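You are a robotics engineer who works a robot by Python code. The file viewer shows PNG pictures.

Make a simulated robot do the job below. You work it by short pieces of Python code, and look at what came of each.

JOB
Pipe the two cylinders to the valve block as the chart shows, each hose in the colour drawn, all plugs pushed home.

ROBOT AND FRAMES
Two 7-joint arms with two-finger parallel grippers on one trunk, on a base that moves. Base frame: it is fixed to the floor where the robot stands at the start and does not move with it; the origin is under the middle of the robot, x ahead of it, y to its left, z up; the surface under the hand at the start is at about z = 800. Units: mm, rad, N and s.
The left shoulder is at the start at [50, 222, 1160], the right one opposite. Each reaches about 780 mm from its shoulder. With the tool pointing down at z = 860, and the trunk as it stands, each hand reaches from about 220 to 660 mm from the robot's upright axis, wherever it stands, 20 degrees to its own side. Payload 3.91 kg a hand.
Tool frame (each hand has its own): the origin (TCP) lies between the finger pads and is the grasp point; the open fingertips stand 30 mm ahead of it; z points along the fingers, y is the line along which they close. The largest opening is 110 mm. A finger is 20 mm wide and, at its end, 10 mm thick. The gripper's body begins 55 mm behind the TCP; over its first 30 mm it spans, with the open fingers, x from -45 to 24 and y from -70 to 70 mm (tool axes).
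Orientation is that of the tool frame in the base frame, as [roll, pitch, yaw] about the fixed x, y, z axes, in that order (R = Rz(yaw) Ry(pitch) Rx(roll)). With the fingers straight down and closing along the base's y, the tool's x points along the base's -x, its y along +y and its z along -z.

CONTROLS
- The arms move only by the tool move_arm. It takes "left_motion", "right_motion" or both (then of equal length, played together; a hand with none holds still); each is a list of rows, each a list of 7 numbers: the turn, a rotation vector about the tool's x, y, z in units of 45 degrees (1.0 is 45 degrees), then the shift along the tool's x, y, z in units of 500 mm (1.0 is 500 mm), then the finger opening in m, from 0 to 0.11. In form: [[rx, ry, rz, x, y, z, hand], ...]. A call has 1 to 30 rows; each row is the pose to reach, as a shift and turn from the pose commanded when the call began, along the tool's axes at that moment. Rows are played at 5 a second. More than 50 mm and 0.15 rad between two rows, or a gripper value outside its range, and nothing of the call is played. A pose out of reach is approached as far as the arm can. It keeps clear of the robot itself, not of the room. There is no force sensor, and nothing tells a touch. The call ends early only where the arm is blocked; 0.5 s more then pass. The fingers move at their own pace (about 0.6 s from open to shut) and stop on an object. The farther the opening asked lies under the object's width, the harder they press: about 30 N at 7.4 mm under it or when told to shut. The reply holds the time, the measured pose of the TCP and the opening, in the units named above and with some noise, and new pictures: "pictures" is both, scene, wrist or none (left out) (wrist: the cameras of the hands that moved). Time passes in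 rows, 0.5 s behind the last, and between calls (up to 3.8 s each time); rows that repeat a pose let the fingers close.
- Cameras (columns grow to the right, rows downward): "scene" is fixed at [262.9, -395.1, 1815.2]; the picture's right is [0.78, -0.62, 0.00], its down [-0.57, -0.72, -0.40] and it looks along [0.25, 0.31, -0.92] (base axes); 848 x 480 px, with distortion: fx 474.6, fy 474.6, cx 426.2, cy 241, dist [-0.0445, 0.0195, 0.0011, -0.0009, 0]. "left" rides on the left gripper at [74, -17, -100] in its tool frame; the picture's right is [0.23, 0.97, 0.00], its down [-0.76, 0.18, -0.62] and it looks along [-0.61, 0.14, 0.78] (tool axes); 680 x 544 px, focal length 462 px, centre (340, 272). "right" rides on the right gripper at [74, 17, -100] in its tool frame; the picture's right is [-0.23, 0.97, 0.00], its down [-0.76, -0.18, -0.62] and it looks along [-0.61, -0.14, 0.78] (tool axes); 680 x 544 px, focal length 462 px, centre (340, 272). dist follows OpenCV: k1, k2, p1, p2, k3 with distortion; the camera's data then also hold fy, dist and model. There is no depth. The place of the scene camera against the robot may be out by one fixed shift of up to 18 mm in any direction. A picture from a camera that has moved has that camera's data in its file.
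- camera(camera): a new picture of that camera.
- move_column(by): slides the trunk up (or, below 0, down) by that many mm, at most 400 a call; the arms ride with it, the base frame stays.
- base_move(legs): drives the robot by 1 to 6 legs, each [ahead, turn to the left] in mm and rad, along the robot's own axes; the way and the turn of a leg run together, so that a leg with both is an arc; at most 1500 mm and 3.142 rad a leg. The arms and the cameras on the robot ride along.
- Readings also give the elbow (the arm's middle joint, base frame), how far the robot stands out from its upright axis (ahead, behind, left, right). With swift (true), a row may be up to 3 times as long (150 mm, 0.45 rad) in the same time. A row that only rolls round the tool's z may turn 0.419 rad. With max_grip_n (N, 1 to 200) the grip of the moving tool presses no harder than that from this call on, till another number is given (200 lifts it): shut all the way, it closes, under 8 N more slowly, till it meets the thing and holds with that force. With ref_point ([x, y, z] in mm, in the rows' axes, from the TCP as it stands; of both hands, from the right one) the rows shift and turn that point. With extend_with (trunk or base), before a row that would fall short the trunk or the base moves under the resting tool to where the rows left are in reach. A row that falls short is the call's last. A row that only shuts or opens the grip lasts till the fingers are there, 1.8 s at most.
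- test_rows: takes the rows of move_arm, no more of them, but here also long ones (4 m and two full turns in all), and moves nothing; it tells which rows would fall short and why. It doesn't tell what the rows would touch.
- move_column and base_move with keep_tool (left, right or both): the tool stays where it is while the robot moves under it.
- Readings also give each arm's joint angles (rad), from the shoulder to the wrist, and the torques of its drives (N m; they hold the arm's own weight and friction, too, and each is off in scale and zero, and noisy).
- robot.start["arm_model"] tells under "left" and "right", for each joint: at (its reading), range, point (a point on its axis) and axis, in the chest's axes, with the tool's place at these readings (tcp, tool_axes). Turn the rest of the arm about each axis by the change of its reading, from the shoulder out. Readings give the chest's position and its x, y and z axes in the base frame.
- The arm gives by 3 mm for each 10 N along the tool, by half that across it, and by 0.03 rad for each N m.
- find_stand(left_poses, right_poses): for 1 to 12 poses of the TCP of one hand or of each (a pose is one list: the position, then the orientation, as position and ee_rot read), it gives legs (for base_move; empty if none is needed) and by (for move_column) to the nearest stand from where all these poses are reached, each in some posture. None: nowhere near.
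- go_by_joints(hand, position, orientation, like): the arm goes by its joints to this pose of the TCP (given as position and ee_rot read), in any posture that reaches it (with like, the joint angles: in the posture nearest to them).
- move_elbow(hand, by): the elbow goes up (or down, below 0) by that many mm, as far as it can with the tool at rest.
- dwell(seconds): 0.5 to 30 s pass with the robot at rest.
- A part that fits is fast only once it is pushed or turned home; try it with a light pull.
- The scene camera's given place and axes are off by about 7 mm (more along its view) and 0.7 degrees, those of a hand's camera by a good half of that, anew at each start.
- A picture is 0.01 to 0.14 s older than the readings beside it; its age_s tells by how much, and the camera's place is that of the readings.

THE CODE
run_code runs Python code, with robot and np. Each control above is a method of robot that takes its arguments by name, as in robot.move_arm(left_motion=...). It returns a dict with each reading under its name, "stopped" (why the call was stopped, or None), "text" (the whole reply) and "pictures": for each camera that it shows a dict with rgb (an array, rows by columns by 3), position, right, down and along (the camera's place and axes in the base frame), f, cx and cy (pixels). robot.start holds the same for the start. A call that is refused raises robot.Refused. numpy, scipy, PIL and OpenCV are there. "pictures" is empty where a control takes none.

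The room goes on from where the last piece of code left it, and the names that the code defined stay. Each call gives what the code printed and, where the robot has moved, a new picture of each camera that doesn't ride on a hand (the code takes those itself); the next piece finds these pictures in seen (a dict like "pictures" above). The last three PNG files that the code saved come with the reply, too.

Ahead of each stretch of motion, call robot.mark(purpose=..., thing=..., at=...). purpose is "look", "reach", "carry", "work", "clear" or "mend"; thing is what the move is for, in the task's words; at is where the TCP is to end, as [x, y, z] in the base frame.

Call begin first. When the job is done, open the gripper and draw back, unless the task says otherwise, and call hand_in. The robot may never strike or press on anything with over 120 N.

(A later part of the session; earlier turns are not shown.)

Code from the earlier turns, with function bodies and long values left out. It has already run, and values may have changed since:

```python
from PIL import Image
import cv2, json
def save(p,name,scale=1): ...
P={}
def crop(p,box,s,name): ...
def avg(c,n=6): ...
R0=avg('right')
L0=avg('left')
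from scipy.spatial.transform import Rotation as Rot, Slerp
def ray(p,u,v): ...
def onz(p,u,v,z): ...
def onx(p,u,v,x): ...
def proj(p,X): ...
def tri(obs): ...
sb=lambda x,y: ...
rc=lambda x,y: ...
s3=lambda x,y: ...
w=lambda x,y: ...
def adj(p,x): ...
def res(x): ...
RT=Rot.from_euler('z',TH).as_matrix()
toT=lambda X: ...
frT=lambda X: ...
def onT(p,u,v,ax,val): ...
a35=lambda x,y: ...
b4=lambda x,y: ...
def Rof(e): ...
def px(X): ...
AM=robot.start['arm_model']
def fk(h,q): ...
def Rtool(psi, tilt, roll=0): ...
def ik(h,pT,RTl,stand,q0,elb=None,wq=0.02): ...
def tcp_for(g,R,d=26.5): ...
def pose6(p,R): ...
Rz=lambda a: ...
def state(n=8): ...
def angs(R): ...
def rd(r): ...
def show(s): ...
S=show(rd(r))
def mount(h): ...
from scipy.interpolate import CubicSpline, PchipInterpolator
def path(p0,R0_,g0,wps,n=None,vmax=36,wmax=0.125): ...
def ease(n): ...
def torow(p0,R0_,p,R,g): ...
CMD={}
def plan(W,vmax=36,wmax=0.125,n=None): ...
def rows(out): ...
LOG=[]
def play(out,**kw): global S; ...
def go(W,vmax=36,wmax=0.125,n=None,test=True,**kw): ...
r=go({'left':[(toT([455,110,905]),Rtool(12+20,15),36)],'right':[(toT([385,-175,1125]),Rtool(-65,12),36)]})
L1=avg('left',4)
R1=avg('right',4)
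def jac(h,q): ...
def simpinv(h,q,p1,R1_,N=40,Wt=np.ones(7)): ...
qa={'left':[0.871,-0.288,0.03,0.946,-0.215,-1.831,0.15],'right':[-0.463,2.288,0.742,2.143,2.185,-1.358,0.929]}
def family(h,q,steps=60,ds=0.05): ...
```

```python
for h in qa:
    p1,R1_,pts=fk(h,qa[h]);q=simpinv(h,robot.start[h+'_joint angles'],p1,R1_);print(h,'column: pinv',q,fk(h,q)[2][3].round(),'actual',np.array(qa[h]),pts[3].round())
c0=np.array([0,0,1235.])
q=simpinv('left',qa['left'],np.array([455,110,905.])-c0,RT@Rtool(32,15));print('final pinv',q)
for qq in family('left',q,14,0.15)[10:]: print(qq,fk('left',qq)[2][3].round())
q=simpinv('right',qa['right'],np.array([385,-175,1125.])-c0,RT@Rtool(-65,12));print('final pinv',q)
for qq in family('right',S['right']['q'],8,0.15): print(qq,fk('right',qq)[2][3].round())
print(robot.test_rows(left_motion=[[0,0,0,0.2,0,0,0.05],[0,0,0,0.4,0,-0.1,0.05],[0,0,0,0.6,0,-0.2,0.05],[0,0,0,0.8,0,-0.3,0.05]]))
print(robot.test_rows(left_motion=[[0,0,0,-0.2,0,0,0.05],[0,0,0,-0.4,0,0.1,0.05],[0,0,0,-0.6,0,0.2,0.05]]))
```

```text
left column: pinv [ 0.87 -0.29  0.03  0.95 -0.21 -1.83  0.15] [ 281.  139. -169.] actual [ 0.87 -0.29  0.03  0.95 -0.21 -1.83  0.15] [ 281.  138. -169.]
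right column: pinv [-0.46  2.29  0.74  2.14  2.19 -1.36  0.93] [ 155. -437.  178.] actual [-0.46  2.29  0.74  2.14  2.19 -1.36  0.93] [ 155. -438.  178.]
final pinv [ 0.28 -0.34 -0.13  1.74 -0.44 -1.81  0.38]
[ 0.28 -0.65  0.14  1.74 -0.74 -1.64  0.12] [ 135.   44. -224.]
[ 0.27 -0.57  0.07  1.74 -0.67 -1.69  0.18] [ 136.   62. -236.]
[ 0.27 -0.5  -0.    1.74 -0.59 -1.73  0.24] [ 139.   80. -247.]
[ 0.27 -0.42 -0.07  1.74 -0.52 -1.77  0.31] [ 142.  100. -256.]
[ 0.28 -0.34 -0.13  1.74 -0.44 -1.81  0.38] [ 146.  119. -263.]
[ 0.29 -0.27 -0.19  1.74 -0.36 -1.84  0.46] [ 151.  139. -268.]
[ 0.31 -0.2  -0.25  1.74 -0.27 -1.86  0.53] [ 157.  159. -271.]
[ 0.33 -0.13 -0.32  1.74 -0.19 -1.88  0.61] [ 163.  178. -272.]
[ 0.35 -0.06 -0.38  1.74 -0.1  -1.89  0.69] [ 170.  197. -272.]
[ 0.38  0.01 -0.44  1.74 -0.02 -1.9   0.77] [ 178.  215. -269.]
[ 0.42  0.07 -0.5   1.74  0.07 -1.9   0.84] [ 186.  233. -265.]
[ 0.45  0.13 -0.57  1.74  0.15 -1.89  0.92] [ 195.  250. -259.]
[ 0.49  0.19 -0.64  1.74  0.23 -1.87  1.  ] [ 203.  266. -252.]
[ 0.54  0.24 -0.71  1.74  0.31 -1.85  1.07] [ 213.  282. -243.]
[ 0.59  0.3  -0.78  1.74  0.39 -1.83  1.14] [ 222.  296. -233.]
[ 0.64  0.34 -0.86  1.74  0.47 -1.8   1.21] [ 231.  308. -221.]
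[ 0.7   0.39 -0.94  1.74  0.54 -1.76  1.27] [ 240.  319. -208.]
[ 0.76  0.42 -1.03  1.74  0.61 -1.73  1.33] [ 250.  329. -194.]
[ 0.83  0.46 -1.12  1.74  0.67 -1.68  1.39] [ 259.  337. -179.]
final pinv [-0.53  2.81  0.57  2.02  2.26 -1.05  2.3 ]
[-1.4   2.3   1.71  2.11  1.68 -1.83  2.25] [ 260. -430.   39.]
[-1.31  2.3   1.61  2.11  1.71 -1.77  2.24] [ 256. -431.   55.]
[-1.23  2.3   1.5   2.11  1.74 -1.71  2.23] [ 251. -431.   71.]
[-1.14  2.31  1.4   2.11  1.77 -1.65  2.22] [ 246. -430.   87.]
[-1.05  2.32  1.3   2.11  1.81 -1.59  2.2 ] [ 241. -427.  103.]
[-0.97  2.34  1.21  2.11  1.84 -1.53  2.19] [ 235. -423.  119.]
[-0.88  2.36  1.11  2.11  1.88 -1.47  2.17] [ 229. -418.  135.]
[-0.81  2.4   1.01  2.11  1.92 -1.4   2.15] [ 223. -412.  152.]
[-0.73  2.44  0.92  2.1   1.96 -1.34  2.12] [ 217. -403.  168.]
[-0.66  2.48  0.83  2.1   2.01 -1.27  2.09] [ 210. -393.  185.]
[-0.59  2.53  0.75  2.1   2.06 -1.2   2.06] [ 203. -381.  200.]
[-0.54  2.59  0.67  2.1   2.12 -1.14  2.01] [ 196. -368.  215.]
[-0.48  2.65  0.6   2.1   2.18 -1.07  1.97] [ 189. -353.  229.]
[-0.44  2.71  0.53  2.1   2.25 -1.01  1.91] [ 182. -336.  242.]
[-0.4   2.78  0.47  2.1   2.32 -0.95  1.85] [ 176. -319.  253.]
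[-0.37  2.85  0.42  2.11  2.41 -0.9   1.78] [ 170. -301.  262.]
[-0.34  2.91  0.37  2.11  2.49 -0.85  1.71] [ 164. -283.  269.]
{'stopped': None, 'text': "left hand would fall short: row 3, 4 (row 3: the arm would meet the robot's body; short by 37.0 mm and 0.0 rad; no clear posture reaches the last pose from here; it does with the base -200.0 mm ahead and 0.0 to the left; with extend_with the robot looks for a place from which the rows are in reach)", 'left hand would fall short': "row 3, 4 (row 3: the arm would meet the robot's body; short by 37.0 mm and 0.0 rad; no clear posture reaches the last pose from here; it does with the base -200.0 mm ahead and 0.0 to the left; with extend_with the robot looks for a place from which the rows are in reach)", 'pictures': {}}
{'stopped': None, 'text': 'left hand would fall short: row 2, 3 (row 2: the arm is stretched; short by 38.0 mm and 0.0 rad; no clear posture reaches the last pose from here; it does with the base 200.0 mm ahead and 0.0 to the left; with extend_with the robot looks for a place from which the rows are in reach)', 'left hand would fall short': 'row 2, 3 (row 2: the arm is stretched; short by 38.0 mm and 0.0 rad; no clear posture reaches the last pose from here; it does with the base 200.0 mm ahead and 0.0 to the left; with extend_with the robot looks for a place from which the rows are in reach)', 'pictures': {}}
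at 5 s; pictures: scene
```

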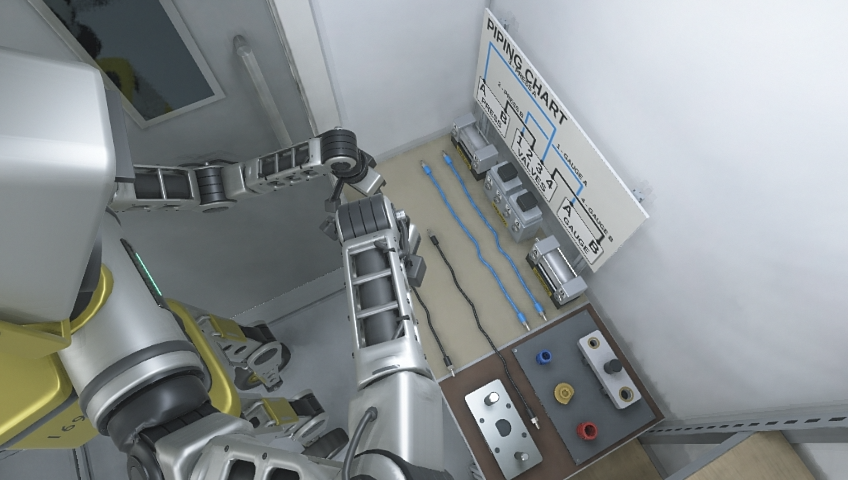

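```python
st0=(0,0,np.radians(12),1235)
pR=toT([475,-115,960.]);RR=Rtool(12-25,25)
q,e,el=ik('right',pR,RR,st0,np.array([0.3,0.0,-0.3,1.9,0,-1.6,0.9]),wq=0.3)
fam=family('right',q,25,0.1)
for qq in fam[::3]: print(qq,fk('right',qq)[2][3].round())
cand=[qq for qq in fam if fk('right',qq)[2][3][2]<-150]
qRr=min(cand,key=lambda qq:abs(fk('right',qq)[2][3][1]+275));print('pick',qRr,fk('right',qRr)[2][3])
q0=S['right']['q']
for t in np.linspace(0,1,11):
    p,R,pts=fk('right',q0+(qRr-q0)*t);print(round(t,1),'tcp',toT(p+c0).round(),'elbow',toT(pts[3]+c0).round(),'wrist',toT(pts[5]+c0).round(),R[:,2])
```

```text
[ 0.65 -1.15  0.78  1.81 -1.2  -1.14 -0.09] [142.  44. -97.]
[ 0.51 -1.07  0.56  1.81 -1.13 -1.24 -0.04] [ 138.   34. -124.]
[ 0.4  -0.96  0.36  1.81 -1.05 -1.35  0.02] [ 136.   17. -156.]
[ 0.33 -0.81  0.19  1.81 -0.95 -1.48  0.11] [ 136.   -8. -189.]
[ 0.31 -0.66  0.04  1.81 -0.83 -1.61  0.21] [ 141.  -41. -219.]
[ 0.31 -0.49 -0.09  1.81 -0.69 -1.73  0.33] [ 149.  -79. -242.]
[ 0.34 -0.34 -0.21  1.81 -0.54 -1.82  0.47] [ 161. -120. -257.]
[ 0.38 -0.19 -0.32  1.81 -0.38 -1.89  0.62] [ 176. -160. -263.]
[ 0.44 -0.05 -0.44  1.81 -0.21 -1.93  0.77] [ 192. -198. -262.]
[ 0.5   0.08 -0.55  1.81 -0.04 -1.95  0.93] [ 209. -234. -252.]
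[ 0.59  0.19 -0.68  1.81  0.13 -1.95  1.09] [ 226. -267. -237.]
[ 0.69  0.29 -0.82  1.81  0.29 -1.92  1.24] [ 244. -295. -215.]
[ 0.8   0.38 -0.97  1.81  0.45 -1.86  1.38] [ 261. -318. -189.]
[ 0.93  0.45 -1.14  1.81  0.59 -1.79  1.51] [ 277. -335. -158.]
[ 1.08  0.5  -1.31  1.81  0.71 -1.71  1.62] [ 291. -347. -124.]
[ 1.23  0.52 -1.5   1.81  0.83 -1.61  1.72] [ 303. -352.  -89.]
[ 1.38  0.51 -1.69  1.81  0.93 -1.5   1.81] [ 314. -351.  -52.]
pick [ 0.62  0.23 -0.73  1.81  0.19 -1.94  1.14] [ 231.93 -276.37 -230.12]
0.0 tcp [ 404. -105. 1138.] elbow [ 296. -349. 1403.] wrist [ 382.  -85. 1325.] [ 0.09 -0.13 -0.99]
0.1 tcp [ 452. -193. 1153.] elbow [ 259. -407. 1384.] wrist [ 409. -165. 1336.] [ 0.19 -0.19 -0.96]
0.2 tcp [ 472. -279. 1148.] elbow [ 223. -453. 1346.] wrist [ 420. -242. 1327.] [ 0.23 -0.25 -0.94]
0.3 tcp [ 473. -347. 1121.] elbow [ 194. -482. 1293.] wrist [ 421. -305. 1298.] [ 0.22 -0.28 -0.94]
0.4 tcp [ 466. -387. 1073.] elbow [ 176. -494. 1231.] wrist [ 420. -343. 1252.] [ 0.19 -0.28 -0.94]
0.5 tcp [ 461. -391. 1015.] elbow [ 171. -487. 1165.] wrist [ 423. -350. 1197.] [ 0.15 -0.25 -0.96]
0.6 tcp [ 462. -359.  961.] elbow [ 180. -461. 1104.] wrist [ 431. -324. 1145.] [ 0.12 -0.21 -0.97]
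0.7 tcp [ 471. -297.  921.] elbow [ 201. -418. 1052.] wrist [ 441. -267. 1107.] [ 0.12 -0.19 -0.98]
0.8 tcp [ 482. -212.  906.] elbow [ 229. -361. 1017.] wrist [ 446. -186. 1091.] [ 0.16 -0.17 -0.97]
0.9 tcp [ 491. -114.  919.] elbow [ 259. -294. 1001.] wrist [ 439.  -92. 1100.] [ 0.24 -0.17 -0.95]
1.0 tcp [489. -14. 960.] elbow [ 284. -222. 1005.] wrist [ 410.    4. 1132.] [ 0.38 -0.18 -0.91]
at 5 s; pictures: none, as the robot has not moved
```

```python
pR=toT([500,-125,1005.]);RR=Rtool(12-8,38)
q,e,el=ik('right',pR,RR,st0,np.array([0.3,0.0,-0.3,1.9,0,-1.6,0.6]),wq=0.3)
fam=family('right',q,25,0.1)
cand=[qq for qq in fam if fk('right',qq)[2][3][2]<-150]
qRr=min(cand,key=lambda qq:abs(fk('right',qq)[2][3][1]+255));print('pick',qRr,fk('right',qRr)[2][3])
for t in np.linspace(0,1,11):
    p,R,pts=fk('right',q0+(qRr-q0)*t);print(round(t,1),'tcp',toT(p+c0).round(),'elbow',toT(pts[3]+c0).round(),'wrist',toT(pts[5]+c0).round(),R[:,2])
def simarm(h,q,stand,wps,start=None,N=16,verbose=True):
    U,V,hd,Z=stand;Rc=Rz(hd);c=np.array([U,V,Z]);q=np.array(q,float)
    p,R,_=fk(h,q);f,T=path(Rc@p+c,Rc@R,0,[(a,b,0) for a,b in wps]);lo,hi=np.array(AM[h]['range']).T
    worst=9;wj=0;rmin=1e9;vs=[];err=0
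    for s in np.linspace(0,1,N*len(wps))[1:]:
        pp,RR_,_=f(s);pp=Rc.T@(pp-c);RR_=Rc.T@RR_
        for k in range(3):
            p,R,J=jac(h,q);q=q+np.linalg.pinv(J)@np.r_[(pp-p)/1000,Rot.from_matrix(RR_@R.T).as_rotvec()]
        m=np.minimum(q-lo,hi-q)
        if m.min()<worst: worst=m.min();wj=m.argmin()+1
        el=fk(h,q)[2][3];rmin=min(rmin,np.hypot(el[0],el[1]));vs.append((Rc@el+c)[1])
    if verbose: print(' ',h,'q',q,'el',(Rc@el+c).round(),'margin %.2f j%d'%(worst,wj),'rmin %.0f'%rmin,'elbow v %.0f..%.0f'%(min(vs),max(vs)))
    return q
st=(190,-85,np.radians(5),1235)
G=lambda g,R:(tcp_for(g,R),R)
T_=12
for h,q,seq in [('left',S['left']['q'],[('bfL',[G((660,225,860),Rtool(90,T_)),G((676,241,807),Rtool(90,T_))]),('1',[G((630,200,860),Rtool(50,T_)),G((640,115,860),Rtool(0,T_)),G((693,115,847),Rtool(0,T_))]),
   ('bnL',[G((660,140,900),Rtool(20,T_)),G((615,240,807),Rtool(90,T_))]),('slide',[G((520,230,830),Rtool(90,T_))]),('PA',[G((600,250,880),Rtool(30,T_,15)),G((693,284,847),Rtool(0,T_,25))]),
   ('kmL',[G((620,200,900),Rtool(20,T_)),G((546,63,807),Rtool(90,T_))]),('4',[G((600,20,880),Rtool(30,T_)),G((693,-7,847),Rtool(0,T_,-10))]),
   ('knL',[G((620,50,900),Rtool(20,T_)),G((468,230,807),Rtool(90,T_))]),('PB',[G((560,200,890),Rtool(30,T_)),G((693,181,847),Rtool(0,T_,-15))])]),
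  ('right',qRr,[('bfR',[G((660,-170,860),Rtool(-90,T_)),G((676,-181,807),Rtool(-90,T_))]),('GA',[G((630,-150,860),Rtool(-50,T_)),G((640,-83,860),Rtool(0,T_)),G((693,-83,847),Rtool(0,T_))]),
   ('bnR',[G((660,-100,900),Rtool(-20,T_)),G((632,-183,807),Rtool(-90,T_))]),('slide',[G((520,-170,830),Rtool(-90,T_))]),('3',[G((600,-50,880),Rtool(-30,T_,15)),G((693,34,847),Rtool(0,T_,20))]),
   ('kmR',[G((620,-100,920),Rtool(-20,T_)),G((547,-360,807),Rtool(-90,T_))]),('GB',[G((600,-250,880),Rtool(-30,T_)),G((693,-186,847),Rtool(0,T_,10))]),
   ('knR',[G((620,-190,900),Rtool(-20,T_)),G((445,-194,807),Rtool(-90,T_))]),('2',[G((560,-50,890),Rtool(-30,T_)),G((693,74,847),Rtool(0,T_,20))])])]:
    for n,wps in seq:
        print(n,end='');q=simarm(h,q,st,wps,N=10)
```

```text
pick [ 0.49  0.14 -0.51  1.95 -0.04 -1.78  0.62] [ 203.97 -253.06 -253.63]
0.0 tcp [ 404. -105. 1138.] elbow [ 296. -349. 1403.] wrist [ 382.  -85. 1325.] [ 0.09 -0.13 -0.99]
0.1 tcp [ 453. -187. 1152.] elbow [ 260. -409. 1381.] wrist [ 405. -164. 1335.] [ 0.22 -0.17 -0.96]
0.2 tcp [ 477. -268. 1150.] elbow [ 224. -455. 1341.] wrist [ 413. -238. 1326.] [ 0.29 -0.23 -0.93]
0.3 tcp [ 483. -335. 1126.] elbow [ 193. -484. 1286.] wrist [ 413. -297. 1298.] [ 0.32 -0.27 -0.91]
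0.4 tcp [ 482. -374. 1084.] elbow [ 173. -495. 1221.] wrist [ 410. -334. 1255.] [ 0.32 -0.29 -0.9 ]
0.5 tcp [ 480. -381. 1033.] elbow [ 164. -485. 1153.] wrist [ 410. -342. 1204.] [ 0.32 -0.28 -0.91]
0.6 tcp [ 485. -354.  983.] elbow [ 169. -457. 1090.] wrist [ 414. -320. 1156.] [ 0.33 -0.25 -0.91]
0.7 tcp [ 495. -296.  948.] elbow [ 184. -411. 1036.] wrist [ 421. -270. 1121.] [ 0.35 -0.22 -0.91]
0.8 tcp [ 509. -214.  937.] elbow [ 206. -350.  998.] wrist [ 426. -198. 1107.] [ 0.41 -0.18 -0.9 ]
0.9 tcp [ 518. -118.  956.] elbow [ 231. -280.  980.] wrist [ 421. -113. 1119.] [ 0.49 -0.13 -0.86]
1.0 tcp [ 515.  -18. 1005.] elbow [ 252. -205.  981.] wrist [ 398.  -26. 1155.] [ 0.61 -0.09 -0.79]
bfL  left q [ 0.56  0.15 -0.17  1.19  0.01 -1.72  1.56] el [388. 197. 995.] margin 0.03 j6 rmin 327 elbow v 177..197
1  left q [ 0.58  0.26 -0.55  1.46  0.42 -1.64  0.41] el [ 387.  223. 1001.] margin 0.12 j6 rmin 341 elbow v 200..242
bnL  left q [ 0.34  0.19 -0.15  1.51  0.02 -1.83  1.56] el [331. 204. 966.] margin 0.01 j6 rmin 322 elbow v 204..229
slide  left q [ 0.05  0.23 -0.1   1.96  0.03 -1.99  1.59] el [249. 210. 946.] margin 0.02 j6 rmin 301 elbow v 205..210
PA  left q [ 0.62  0.51 -0.66  1.4   0.25 -1.61  0.3 ] el [ 375.  288. 1027.] margin -0.08 j6 rmin 309 elbow v 217..290
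kmL  left q [ 0.16 -0.04 -0.47  1.73 -0.17 -1.97  1.89] el [288. 125. 945.] margin -0.07 j6 rmin 232 elbow v 125..294
4  left q [ 0.61  0.09 -0.65  1.38  0.47 -1.56  0.57] el [ 402.  171. 1001.] margin -0.07 j6 rmin 237 elbow v 129..173
knL  left q [-0.15  0.3  -0.11  2.08  0.08 -1.9   1.67] el [190. 226. 951.] margin -0.12 j6 rmin 311 elbow v 178..230
PB  left q [ 0.54  0.43 -0.37  1.39  0.78 -1.52  0.21] el [ 365.  273. 1010.] margin -0.01 j6 rmin 319 elbow v 234..291
bfR  right q [ 0.47 -0.27 -0.08  1.25 -0.41 -1.79  1.78] el [ 399. -210.  988.] margin -0.17 j6 rmin 233 elbow v -300..-198
GA  right q [ 0.53 -0.12 -0.49  1.37  0.03 -1.71  0.59] el [ 418. -243.  989.] margin 0.04 j6 rmin 221 elbow v -251..-211
bnR  right q [ 0.31 -0.27 -0.13  1.47 -0.43 -1.86  1.76] el [ 357. -211.  968.] margin -0.03 j6 rmin 210 elbow v -240..-211
slide  right q [-0.04 -0.3  -0.32  1.92 -0.54 -2.    1.77] el [ 259. -209.  952.] margin 0.00 j6 rmin 141 elbow v -210..-208
3  right q [ 0.55 -0.25 -0.48  1.2   0.21 -1.42  0.68] el [ 417. -206. 1001.] margin -0.00 j6 rmin 144 elbow v -226..-206
kmR  right q [-0.03  0.03  0.11  1.96 -0.19 -1.92  1.49] el [ 270. -312.  937.] margin -0.19 j6 rmin 241 elbow v -313..-213
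GB  right q [ 0.4   0.15 -0.31  1.61  0.34 -1.67  0.45] el [ 394. -330.  970.] margin -0.06 j6 rmin 244 elbow v -337..-315
knR  right q [-0.3  -0.15 -0.42  2.11 -0.47 -1.95  1.87] el [ 186. -257.  949.] margin -0.19 j6 rmin 172 elbow v -327..-257
2  right q [ 0.62 -0.33 -0.51  1.04  0.19 -1.35  0.73] el [ 426. -181. 1019.] margin -0.15 j6 rmin 170 elbow v -256..-181
at 5 s; pictures: none, as the robot has not moved
```

```python
pR=toT([490,-100,1005.]);RR=Rtool(12-5,38)
q,e,el=ik('right',pR,RR,st0,np.array([0.3,0.0,-0.3,1.9,0,-1.6,0.6]),wq=0.3)
fam=family('right',q,25,0.1)
cand=[qq for qq in fam if fk('right',qq)[2][3][2]<-150]
qRr=min(cand,key=lambda qq:abs(fk('right',qq)[2][3][1]+255));print('pick',qRr,fk('right',qRr)[2][3])
for t in np.linspace(0,1,11):
    p,R,pts=fk('right',q0+(qRr-q0)*t);print(round(t,1),'tcp',toT(p+c0).round(),'elbow',toT(pts[3]+c0).round())
p6=pose6(pR,RR)
robot.mark(purpose='reach',thing='blue hose',at=p6[:3])
r=robot.go_by_joints(hand='right',position=p6[:3],orientation=p6[3:],like=[float(x) for x in qRr]);print(r['text'])
S=show(rd(r));CMD['right']=(pR,RR,S['right']['g'])
R2=avg('right',4);save(R2,'r.png',1.5)
```

```text
pick [ 0.51  0.15 -0.6   1.96 -0.   -1.79  0.68] [ 209.2  -255.8  -250.03]
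0.0 tcp [ 404. -105. 1138.] elbow [ 296. -349. 1403.]
0.1 tcp [ 452. -189. 1151.] elbow [ 259. -408. 1381.]
0.2 tcp [ 474. -270. 1146.] elbow [ 223. -454. 1341.]
0.3 tcp [ 479. -335. 1119.] elbow [ 193. -484. 1287.]
0.4 tcp [ 476. -372. 1075.] elbow [ 173. -495. 1222.]
0.5 tcp [ 474. -374. 1023.] elbow [ 166. -485. 1155.]
0.6 tcp [ 478. -343.  974.] elbow [ 171. -457. 1091.]
0.7 tcp [ 488. -281.  940.] elbow [ 187. -411. 1038.]
0.8 tcp [ 500. -195.  931.] elbow [ 211. -351. 1001.]
0.9 tcp [507. -97. 953.] elbow [ 236. -281.  983.]
1.0 tcp [ 500.    4. 1005.] elbow [ 258. -207.  985.]
time: 9.3
left_position: [482.8, 101.0, 913.2]
left_ee_rot: [-3.141, 0.19, -2.882]
left_grip_width: 55.9
left_joint angles: [0.576, 0.108, -0.567, 1.583, 0.265, -1.88, 0.833]
left_joint torques: [8.15, -0.81, 1.26, 4.27, 0.17, -0.04, 0.09]
left_elbow: [224.6, 245.0, 995.8]
right_position: [490.6, -99.8, 1003.9]
right_ee_rot: [-3.136, 0.663, 3.06]
right_grip_width: 56.1
right_joint angles: [0.785, 0.419, -0.941, 1.962, 0.316, -1.73, 1.063]
right_joint torques: [11.71, 0.13, 4.81, 3.51, -0.42, 0.21, 0.01]
right_elbow: [256.1, -329.0, 1047.3]
trunk travel left (down, up): [-477.0, 6.0]
robot x, y, heading: [1.3, -0.7, 0.003]
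stands out: [519.0, 293.0, 307.0, 397.0]
chest position: [0.4, -0.7, 1233.4]
chest axes: [[1.0, 0.0, 0.0], [0.0, 1.0, 0.0], [0.0, 0.0, 1.0]]
left p [451.25 199.17 913.2 ] psi,tilt,roll [26.87 10.89 -0.03] g 55.9 el [169. 286. 996.] q [ 0.58  0.11 -0.57  1.58  0.27 -1.88  0.83]
right p [ 500.63    4.38 1003.9 ] psi,tilt,roll [ 7.13 37.99 -0.25] g 56.1 el [ 319. -269. 1047.] q [ 0.79  0.42 -0.94  1.96  0.32 -1.73  1.06]
chest [   0.54   -0.6  1233.4 ] base [1.3, -0.7, 0.003] t 9.3 stopped None
at 9 s; pictures: scene, r.png
```

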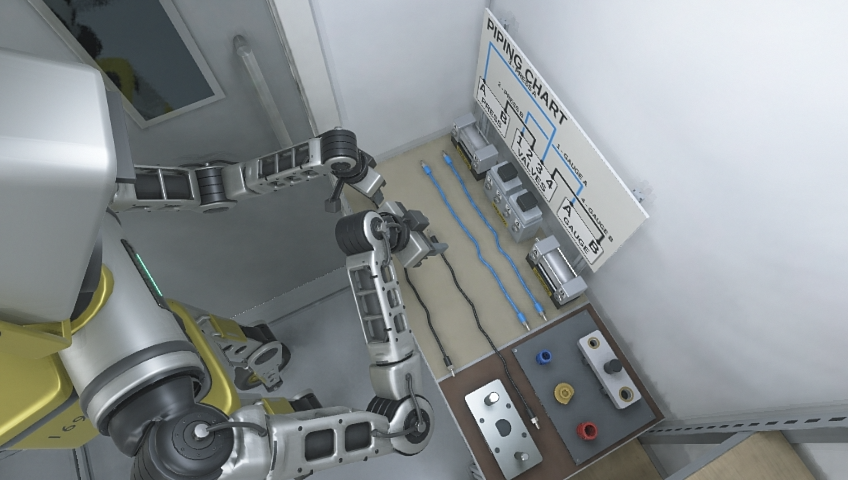

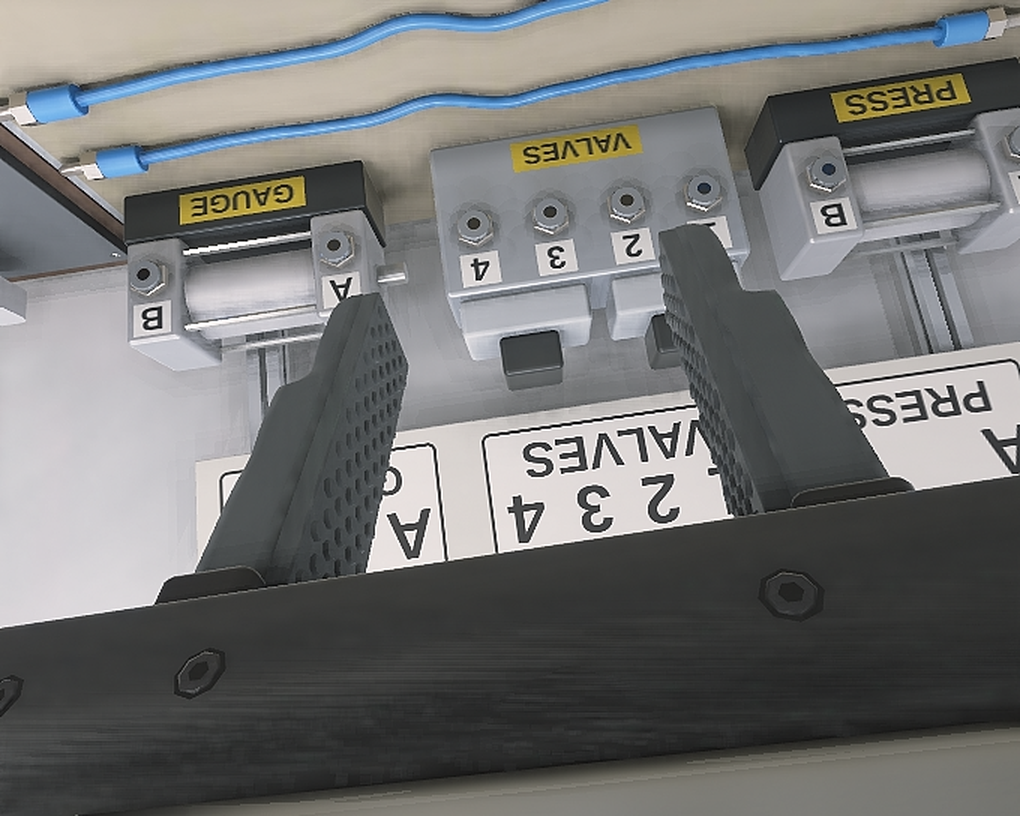

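```python
robot.mark(purpose='mend',thing='left elbow away from the door',at=[482.8,101,913])
r=robot.move_elbow(hand='left',by=-20);S=show(rd(r));print(r['text'].splitlines()[-1])
robot.mark(purpose='reach',thing='blue hose',at=[490,-100,1005])
r=robot.move_elbow(hand='right',by=-68);S=show(rd(r));print(r['text'])
```

```text
left p [452.12 198.44 911.4 ] psi,tilt,roll [26.85 10.89 -0.15] g 55.9 el [167. 268. 990.] q [ 0.54  0.05 -0.5   1.58  0.18 -1.89  0.76]
right p [ 500.4     4.03 1004.2 ] psi,tilt,roll [ 7.13 37.99 -0.03] g 56.1 el [ 318. -268. 1047.] q [ 0.78  0.42 -0.94  1.96  0.32 -1.73  1.06]
chest [  -1.24    0.55 1236.2 ] base [1.3, -0.7, 0.003] t 10.0 stopped None
chest axes: [[1.0, 0.0, 0.0001], [0.0, 1.0, 0.0002], [-0.0001, -0.0002, 1.0]]
left p [452.35 198.79 911.2 ] psi,tilt,roll [26.87 10.89 -0.03] g 55.9 el [167. 268. 990.] q [ 0.54  0.05 -0.5   1.58  0.18 -1.89  0.76]
right p [ 500.63    3.87 1003.8 ] psi,tilt,roll [ 7.18 37.87 -0.12] g 56.1 el [ 249. -201.  979.] q [ 0.49  0.12 -0.57  1.96 -0.03 -1.78  0.64]
chest [  -1.05    0.6  1236.4 ] base [1.3, -0.7, 0.003] t 11.2 stopped None
time: 11.2
left_position: [483.8, 100.4, 911.2]
left_ee_rot: [-3.141, 0.19, -2.882]
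left_grip_width: 55.9
left_joint angles: [0.541, 0.052, -0.497, 1.58, 0.178, -1.89, 0.763]
left_joint torques: [8.17, -0.68, 0.74, 4.1, 0.19, 0.0, 0.08]
left_elbow: [219.3, 227.8, 989.9]
right_position: [490.5, -100.3, 1003.8]
right_ee_rot: [-3.139, 0.661, 3.059]
right_grip_width: 56.1
right_joint angles: [0.494, 0.124, -0.572, 1.962, -0.033, -1.785, 0.642]
right_joint torques: [10.81, -1.13, 1.89, 4.23, -0.41, 0.53, 0.05]
right_elbow: [202.3, -248.2, 979.5]
trunk travel left (down, up): [-477.0, 6.0]
robot x, y, heading: [1.3, -0.7, 0.003]
stands out: [519.0, 293.0, 293.0, 311.0]
chest position: [-0.9, 0.8, 1236.4]
chest axes: [[1.0, 0.0, -0.0001], [0.0, 1.0, 0.0002], [0.0001, -0.0002, 1.0]]
at 11 s; pictures: scene
```

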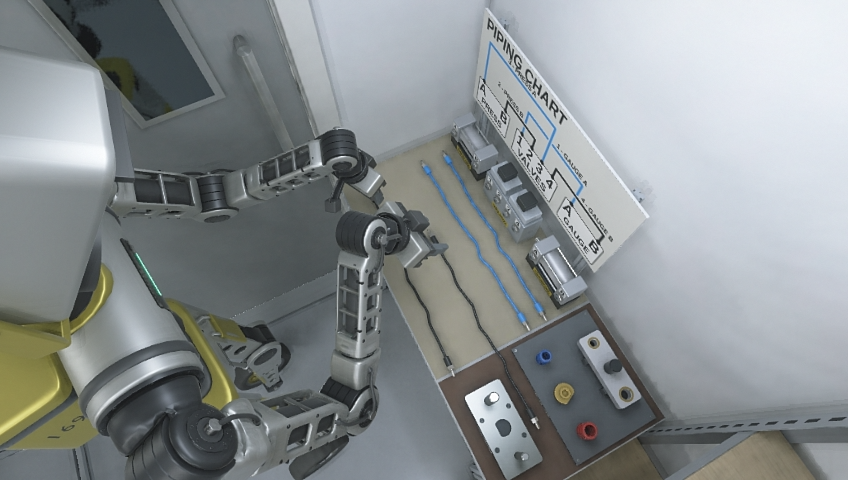

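```python
robot.mark(purpose='reach',thing='blue hose',at=[642,-20,911])
r=robot.base_move(legs=[[0,-0.655],[198,0]]);S=show(rd(r));print(r['text'].splitlines()[-6:])
L2=avg('left',4);R3=avg('right',4)
b=S['base'];print(toT([b[0],b[1],0]))
if r['stopped'] is None and toT([b[0],b[1],0])[0]<192:
    r=robot.base_move(legs=[[0,-b[2]]]);S=show(rd(r));print(r['text'])
    L3=avg('left',4);R4=avg('right',4);save(L3,'l.png',1.5);save(R4,'r.png',1.5)
```

```text
left p [ 664.61 -198.56  912.  ] psi,tilt,roll [-10.21  10.89  -0.03] g 55.9 el [479.  30. 987.] q [ 0.54  0.05 -0.5   1.58  0.18 -1.89  0.76]
right p [ 585.99 -382.32 1004.5 ] psi,tilt,roll [-29.87  37.87  -0.16] g 56.1 el [ 265. -396.  980.] q [ 0.49  0.12 -0.57  1.96 -0.03 -1.78  0.64]
chest [ 183.59  -86.01 1234.9 ] base [163.6, -121.6, -0.651] t 14.8 stopped None
['right_elbow: [176.6, -442.6, 980.2]', 'trunk travel left (down, up): [-477.0, 5.0]', 'robot x, y, heading: [163.6, -121.6, -0.651]', 'stands out: [519.0, 293.0, 293.0, 311.0]', 'chest position: [161.7, -122.3, 1234.9]', 'chest axes: [[0.7988, -0.6016, -0.0003], [0.6016, 0.7988, 0.0], [0.0002, -0.0002, 1.0]]']
[185.31 -84.93   0.  ]
left p [633.9  116.64 913.1 ] psi,tilt,roll [27.1  10.94 -0.03] g 55.9 el [349. 182. 986.] q [ 0.54  0.05 -0.5   1.58  0.18 -1.89  0.76]
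right p [ 684.86  -77.91 1004.  ] psi,tilt,roll [ 7.67 38.04 -0.07] g 56.1 el [ 439. -283.  981.] q [ 0.49  0.13 -0.57  1.96 -0.03 -1.78  0.64]
chest [ 183.34  -85.76 1234.9 ] base [162.1, -125.5, 0.012] t 17.2 stopped None
time: 17.2
left_position: [644.3, -17.7, 913.1]
left_ee_rot: [-3.141, 0.191, -2.878]
left_grip_width: 55.9
left_joint angles: [0.541, 0.052, -0.496, 1.58, 0.178, -1.888, 0.761]
left_joint torques: [8.86, -2.04, 0.63, 3.99, 0.22, 0.05, 0.1]
left_elbow: [378.8, 105.2, 986.5]
right_position: [653.7, -218.6, 1004.0]
right_ee_rot: [-3.14, 0.664, 3.067]
right_grip_width: 56.1
right_joint angles: [0.492, 0.126, -0.572, 1.963, -0.031, -1.784, 0.644]
right_joint torques: [10.37, -1.64, 2.21, 4.22, -0.35, 0.5, -0.01]
right_elbow: [370.3, -368.0, 981.0]
trunk travel left (down, up): [-477.0, 5.0]
robot x, y, heading: [162.1, -125.5, 0.012]
stands out: [519.0, 293.0, 293.0, 311.0]
chest position: [161.5, -122.0, 1234.9]
chest axes: [[1.0, 0.008, 0.0], [-0.008, 1.0, -0.0001], [0.0, 0.0001, 1.0]]
at 17 s; pictures: scene, l.png, r.png
```

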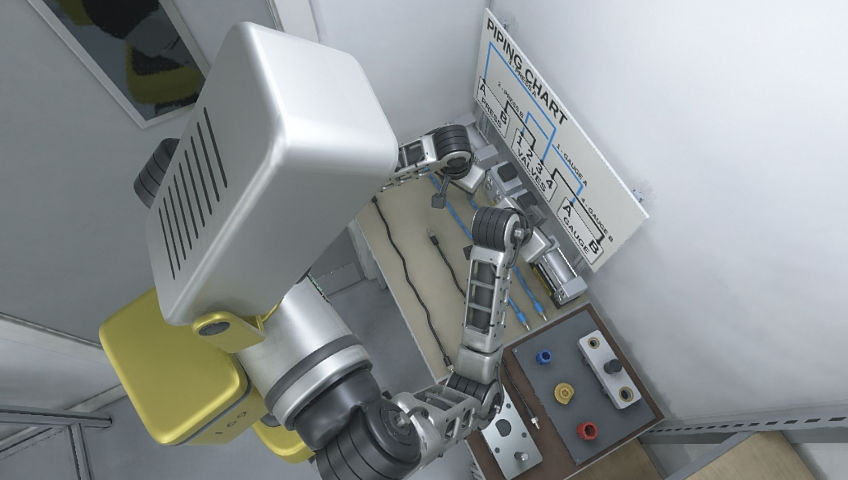

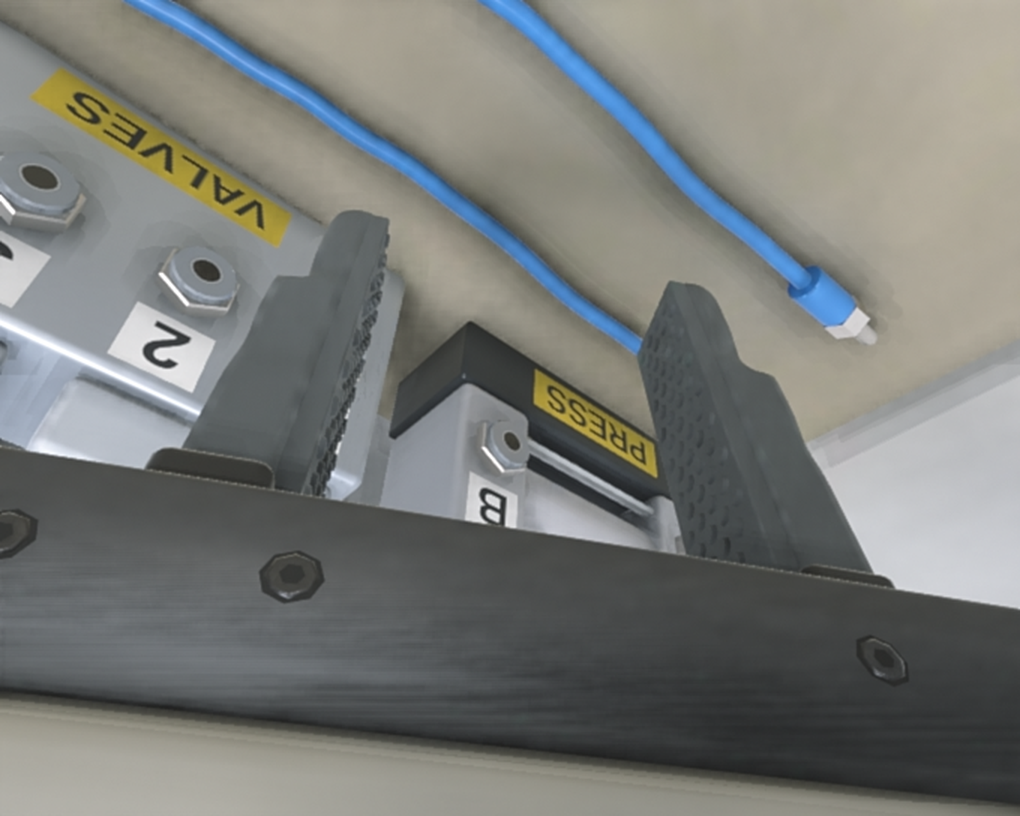

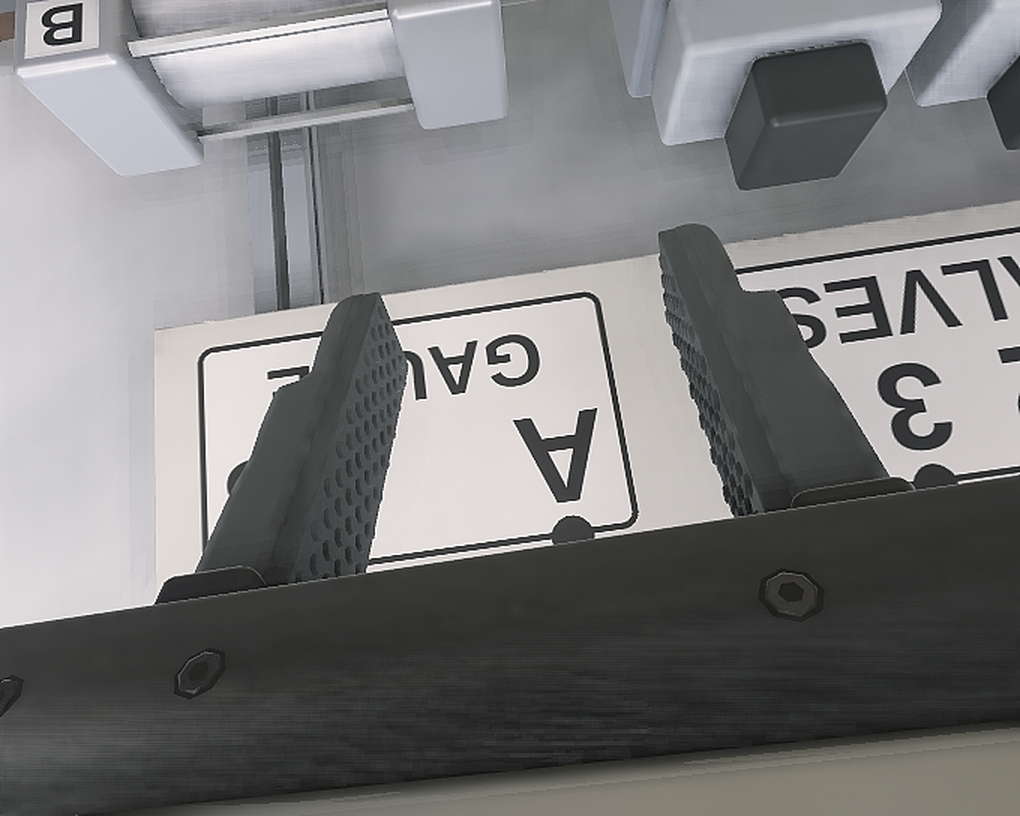

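```python
PORT={'GB':-185.6,'GA':-82.7,'4':-7.3,'3':34.0,'2':74.5,'1':115.5,'PB':180.8,'PA':283.7}
PORT={k:np.array([711,v,847.4]) for k,v in PORT.items()}
def findhole(p,uv,rad):
    g=cv2.cvtColor(p['rgb'],cv2.COLOR_RGB2GRAY).astype(np.float32);s=4
    x0,y0=int(uv[0]-rad),int(uv[1]-rad);n=int(2*rad)
    if x0<0 or y0<0 or x0+n>=g.shape[1] or y0+n>=g.shape[0]: return None
    c=cv2.resize(g[y0:y0+n,x0:x0+n],None,fx=s,fy=s,interpolation=cv2.INTER_CUBIC)
    b=cv2.GaussianBlur(c,(0,0),rad*s/10);yy,xx=np.mgrid[:n*s,:n*s]
    m=np.hypot(xx-n*s/2,yy-n*s/2)<rad*s*0.6
    iy,ix=np.unravel_index(np.argmin(np.where(m,b,999)),b.shape)
    lo=b[iy,ix];ring=(np.hypot(xx-ix,yy-iy)<rad*s*0.6);hi=np.percentile(c[ring],65)
    n_,lab=cv2.connectedComponents((c<(lo+hi)/2).astype(np.uint8));M=lab==lab[iy,ix]
    return np.array([x0+(xx[M].mean()+.5)/s-.5,y0+(yy[M].mean()+.5)/s-.5]),M.sum()/s/s
VIEWS={'R0':('right',R0),'R1':('right',R1),'R2':('right',R2),'R3':('right',R3),'L0':('left',L0),'L1':('left',L1),'L2':('left',L2),'L3':('left',L3)}
def tile(p,uv,rad=24,s=5,marks=(),txt=''):
    M=np.array([[s,0,-(uv[0]-rad)*s],[0,s,-(uv[1]-rad)*s]],float)
    t=cv2.warpAffine(p['rgb'],M,(2*rad*s,2*rad*s),flags=cv2.INTER_CUBIC)
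    for m,c in marks: cv2.drawMarker(t,(int(round((m[0]-uv[0]+rad)*s)),int(round((m[1]-uv[1]+rad)*s))),c,cv2.MARKER_CROSS,12,1)
    cv2.putText(t,txt,(3,16),cv2.FONT_HERSHEY_SIMPLEX,0.55,(255,255,0),2);return t
def sheet(ts,name,cols=6):
    while len(ts)%cols: ts=ts+[np.zeros_like(ts[0])]
    Image.fromarray(np.vstack([np.hstack(ts[i:i+cols]) for i in range(0,len(ts),cols)])).save(name)
ts=[];H={}
for vn,(h,p) in VIEWS.items():
    for k,X in PORT.items():
        X=frT(X);d=(X-p['position'])@p['along']
        if d<30: continue
        uv=proj(p,X)
        if not(8<uv[0]<672 and 8<uv[1]<400): continue
        f=findhole(p,uv,max(8,min(uv[0]-1,679-uv[0],12*461/d)))
        if f is None: continue
        H[vn,k]=f[0];ts.append(tile(p,uv,marks=[(uv,(0,255,0)),(f[0],(255,0,0))],txt=vn+' '+k))
sheet(ts,'a.png');save(L2,'l.png',1.5);save(R3,'r.png',1.5)
```

```text
at 17 s; pictures: a.png, l.png, r.png
```

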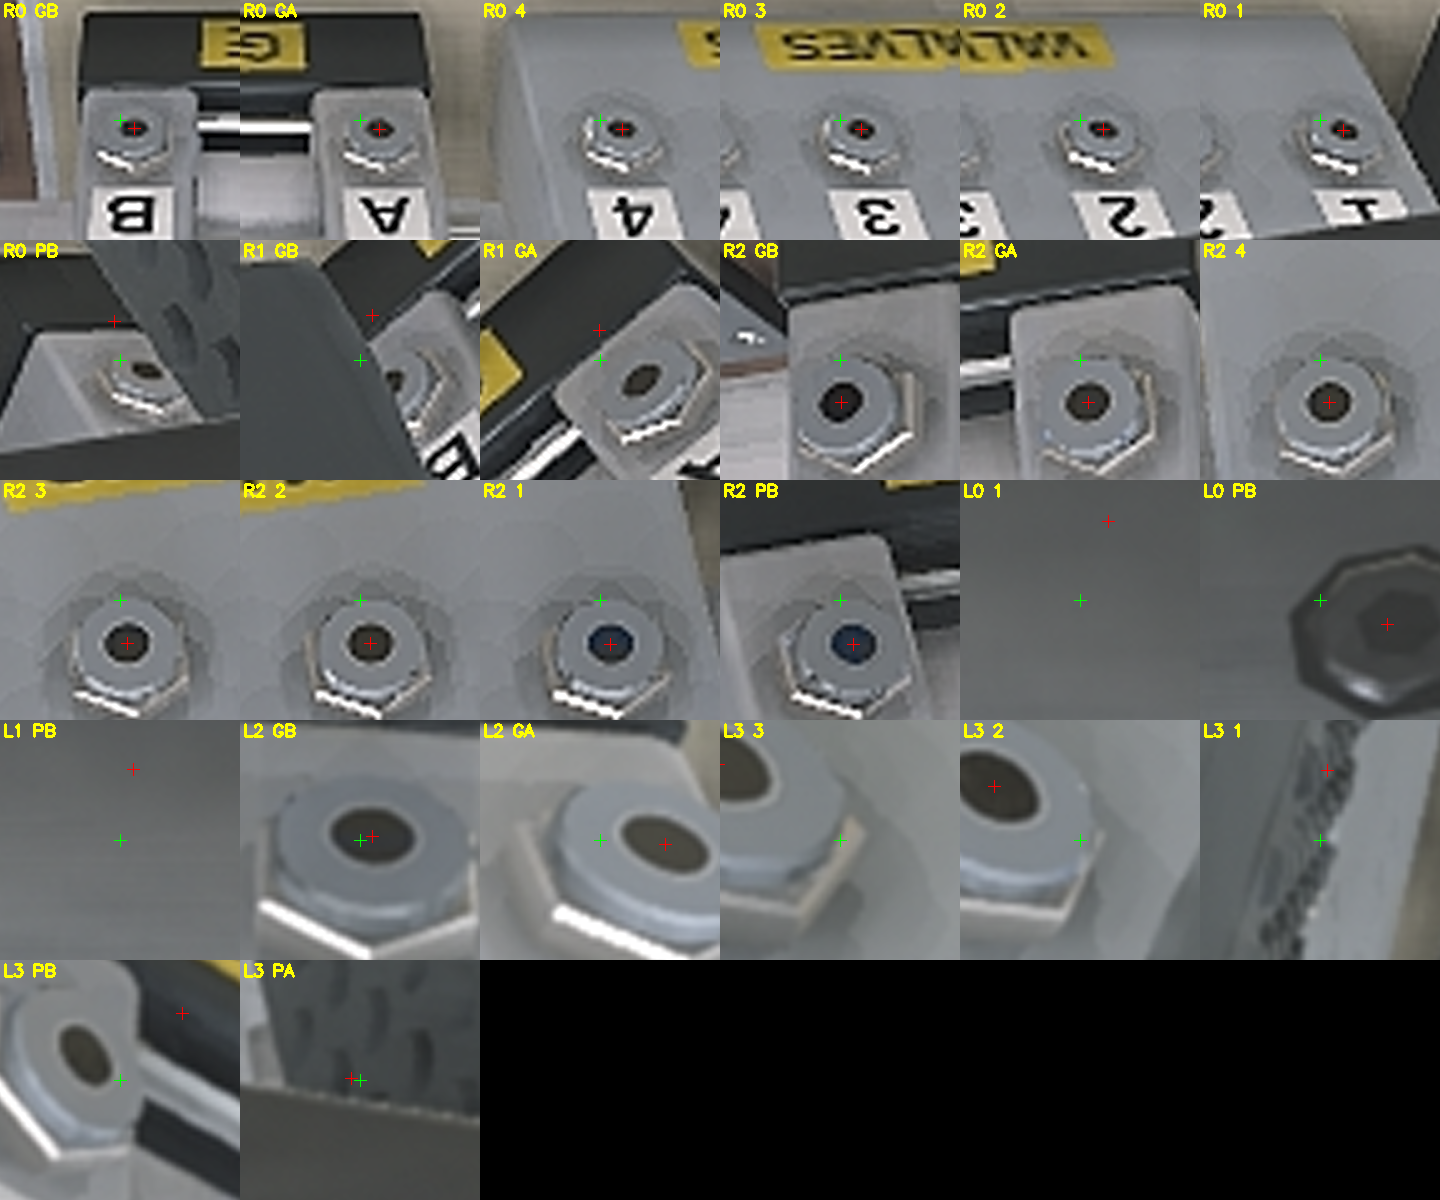

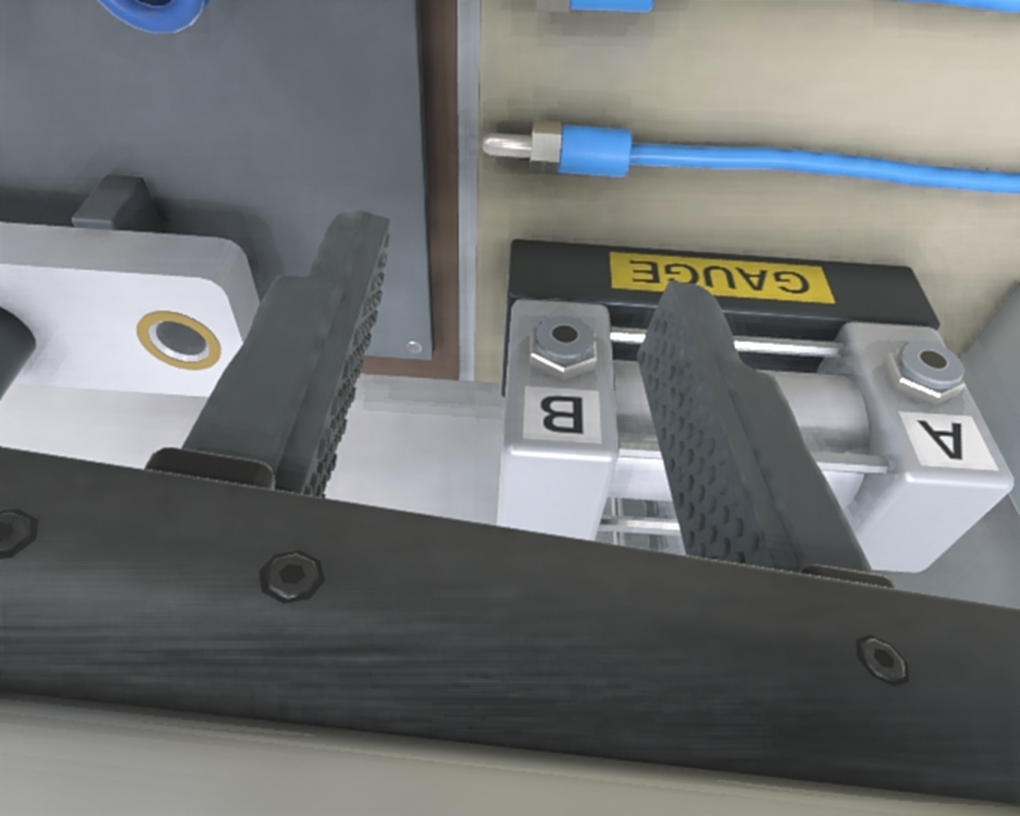

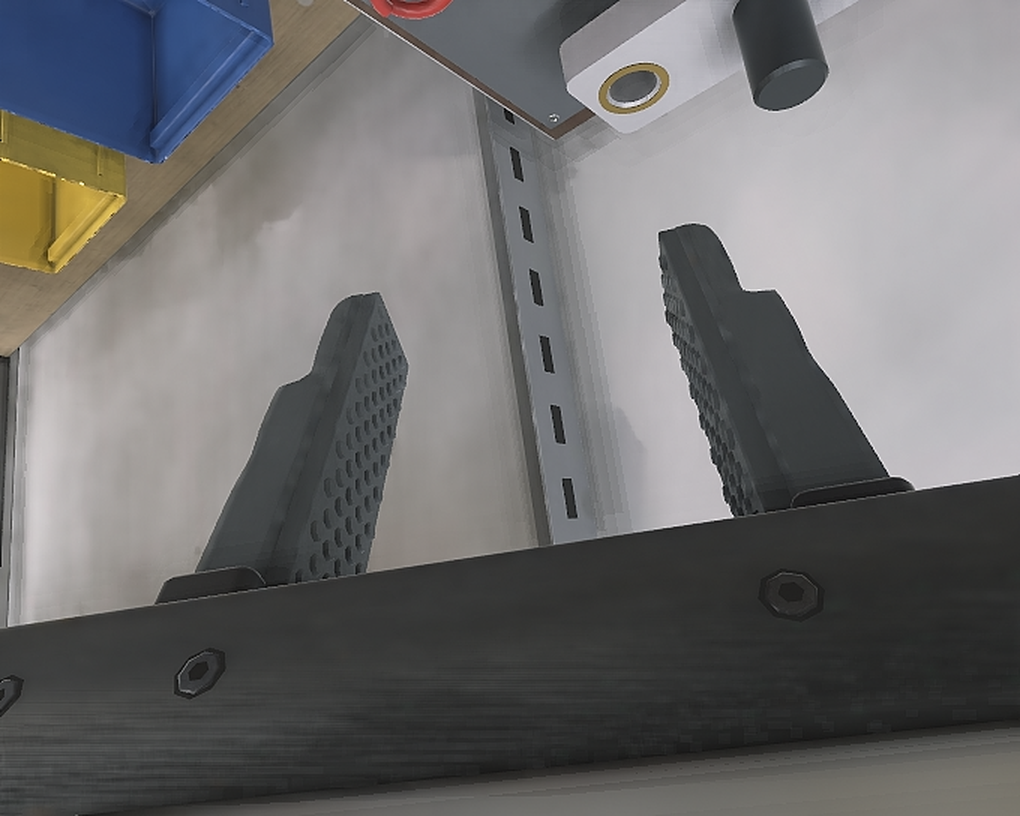

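```python
from scipy.ndimage import map_coordinates
def quad(p,c,rad=3):
    im=p['rgb'].astype(float);Y=(im[...,0]+im[...,1])/2-im[...,2];c=np.array(c,float);cen=c.mean(0);L=[]
    for i in range(4):
        a,b=c[i],c[(i+1)%4];d=(b-a)/np.linalg.norm(b-a);n=np.array([-d[1],d[0]]);n*=np.sign(n@(a-cen));pts=[]
        for t in np.linspace(.12,.88,15):
            o=a+(b-a)*t;ss=np.linspace(-rad,rad,61);pr=map_coordinates(Y,[(o[1]+ss*n[1]),(o[0]+ss*n[0])],order=1)
            if pr[:30].max()-pr[-1]<35: continue
            lv=(pr[:35].max()+pr[-5:].mean())/2;k=np.where(pr>lv)[0][-1];pts.append(o+n*ss[k])
        if len(pts)<4: L.append((a,d));continue
        v=cv2.fitLine(np.array(pts,np.float32),cv2.DIST_HUBER,0,.01,.01).ravel();L.append((v[2:],v[:2]))
    out=[]
    for i in range(4):
        (a,d),(b,e)=L[i-1],L[i];t=np.linalg.solve(np.array([d,-e]).T,b-a);out.append(a+d*t[0])
    return np.array(out)
Q={('L2','G'):[w(*x) for x in [(609,252),(822,267),(835,304),(612,288)]],
('R2','G'):[w(*x) for x in [(179,195),(303,177),(305,205),(179,224)]],('R2','V'):[w(*x) for x in [(511,144),(638,125),(641,152),(513,172)]],('R2','P'):[w(*x) for x in [(831,93),(962,73),(971,101),(840,121)]],
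('R1','G'):[w(*x) for x in [(803,277),(880,203),(895,219),(812,291)]],
('R0','G'):[rc(*x) for x in [(203,111),(415,108),(418,144),(203,147)]],('R0','V'):[rc(*x) for x in [(759,103),(975,101),(988,137),(770,139)]],
('L3','V'):[w(*x) for x in [(62,68),(293,213),(279,247),(31,98)]],('L3','P'):[w(*x) for x in [(535,368),(655,442),(657,478),(533,401)]]}
OB={};ts=[]
for (vn,k),c in Q.items():
    q=quad(VIEWS[vn][1],c)
    for i in range(4):
        if (vn,k,i) in [('L3','P',1)]: continue
        OB[vn,'lab%s%d'%(k,i)]=(q[i],0.6);ts.append(tile(VIEWS[vn][1],q[i],12,6,[(q[i],(255,0,0))],vn+k+str(i)))
for k in ['GB','GA','4','3','2','1']: OB['R0',k]=(H['R0',k],.35);OB['R2',k]=(H['R2',k],.35)
OB['R2','PB']=(H['R2','PB'],.35);OB['R0','PB']=(np.array(rc(1316,182)),.7)
for vn,k,uv,rad in [('R1','GA',w(931,219),8),('L2','GB',w(565,334),18),('L2','GA',w(933,359),20),('L3','3',w(39,177),22),('L3','2',w(207,271),20),('L3','PB',w(511,441),12)]:
    f=findhole(VIEWS[vn][1],uv,rad)[0];OB[vn,k]=(f,.35);ts.append(tile(VIEWS[vn][1],f,18,4,[(f,(255,0,0))],vn+k))
sheet(ts,'a.png',9)
# plugs, enlarged, for picking
ts=[]
PL={'bfR':(676.3,-200,807),'bnR':(632,-200,807),'bfL':(676,260,807),'bnL':(615,259,807),'kmL':(546,82,807),'knL':(468,249,807),'knR':(445,-213,807),'kmR':(547,-379,807)}
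TP=[]
for vn,(h,p) in VIEWS.items():
    for k,X in PL.items():
        X=frT(X);d=(X-p['position'])@p['along']
        if d<30: continue
        uv=proj(p,X)
        if not(0<uv[0]<680 and 0<uv[1]<340): continue
        uv=uv.round();TP.append((vn,k,uv));ts.append(tile(p,uv,40,3,[],vn+' '+k))
sheet(ts,'b.png');print(TP)
```

```text
[('R0', 'bfR', array([303., 276.])), ('R0', 'bnR', array([300., 249.])), ('R0', 'bfL', array([660., 270.])), ('R0', 'kmL', array([547., 182.])), ('R0', 'knR', array([273.,  95.])), ('R0', 'kmR', array([136., 190.])), ('R1', 'bfR', array([485., 186.])), ('R1', 'bnR', array([456., 169.])), ('R1', 'knR', array([300.,  91.])), ('R1', 'kmR', array([306., 243.])), ('R2', 'bfR', array([ 50., 108.])), ('R2', 'bnR', array([ 5., 69.])), ('R2', 'bfL', array([662.,  11.])), ('L0', 'bfL', array([321., 333.])), ('L0', 'bnL', array([360., 269.])), ('L0', 'kmL', array([62., 15.])), ('L0', 'knL', array([494.,  17.])), ('L1', 'bnL', array([264., 305.])), ('L1', 'kmL', array([ 1., 64.])), ('L1', 'knL', array([408., 166.])), ('L2', 'bfR', array([349.,  99.])), ('L3', 'bfL', array([485., 276.])), ('L3', 'bnL', array([579., 221.]))]
at 17 s; pictures: a.png, b.png
```

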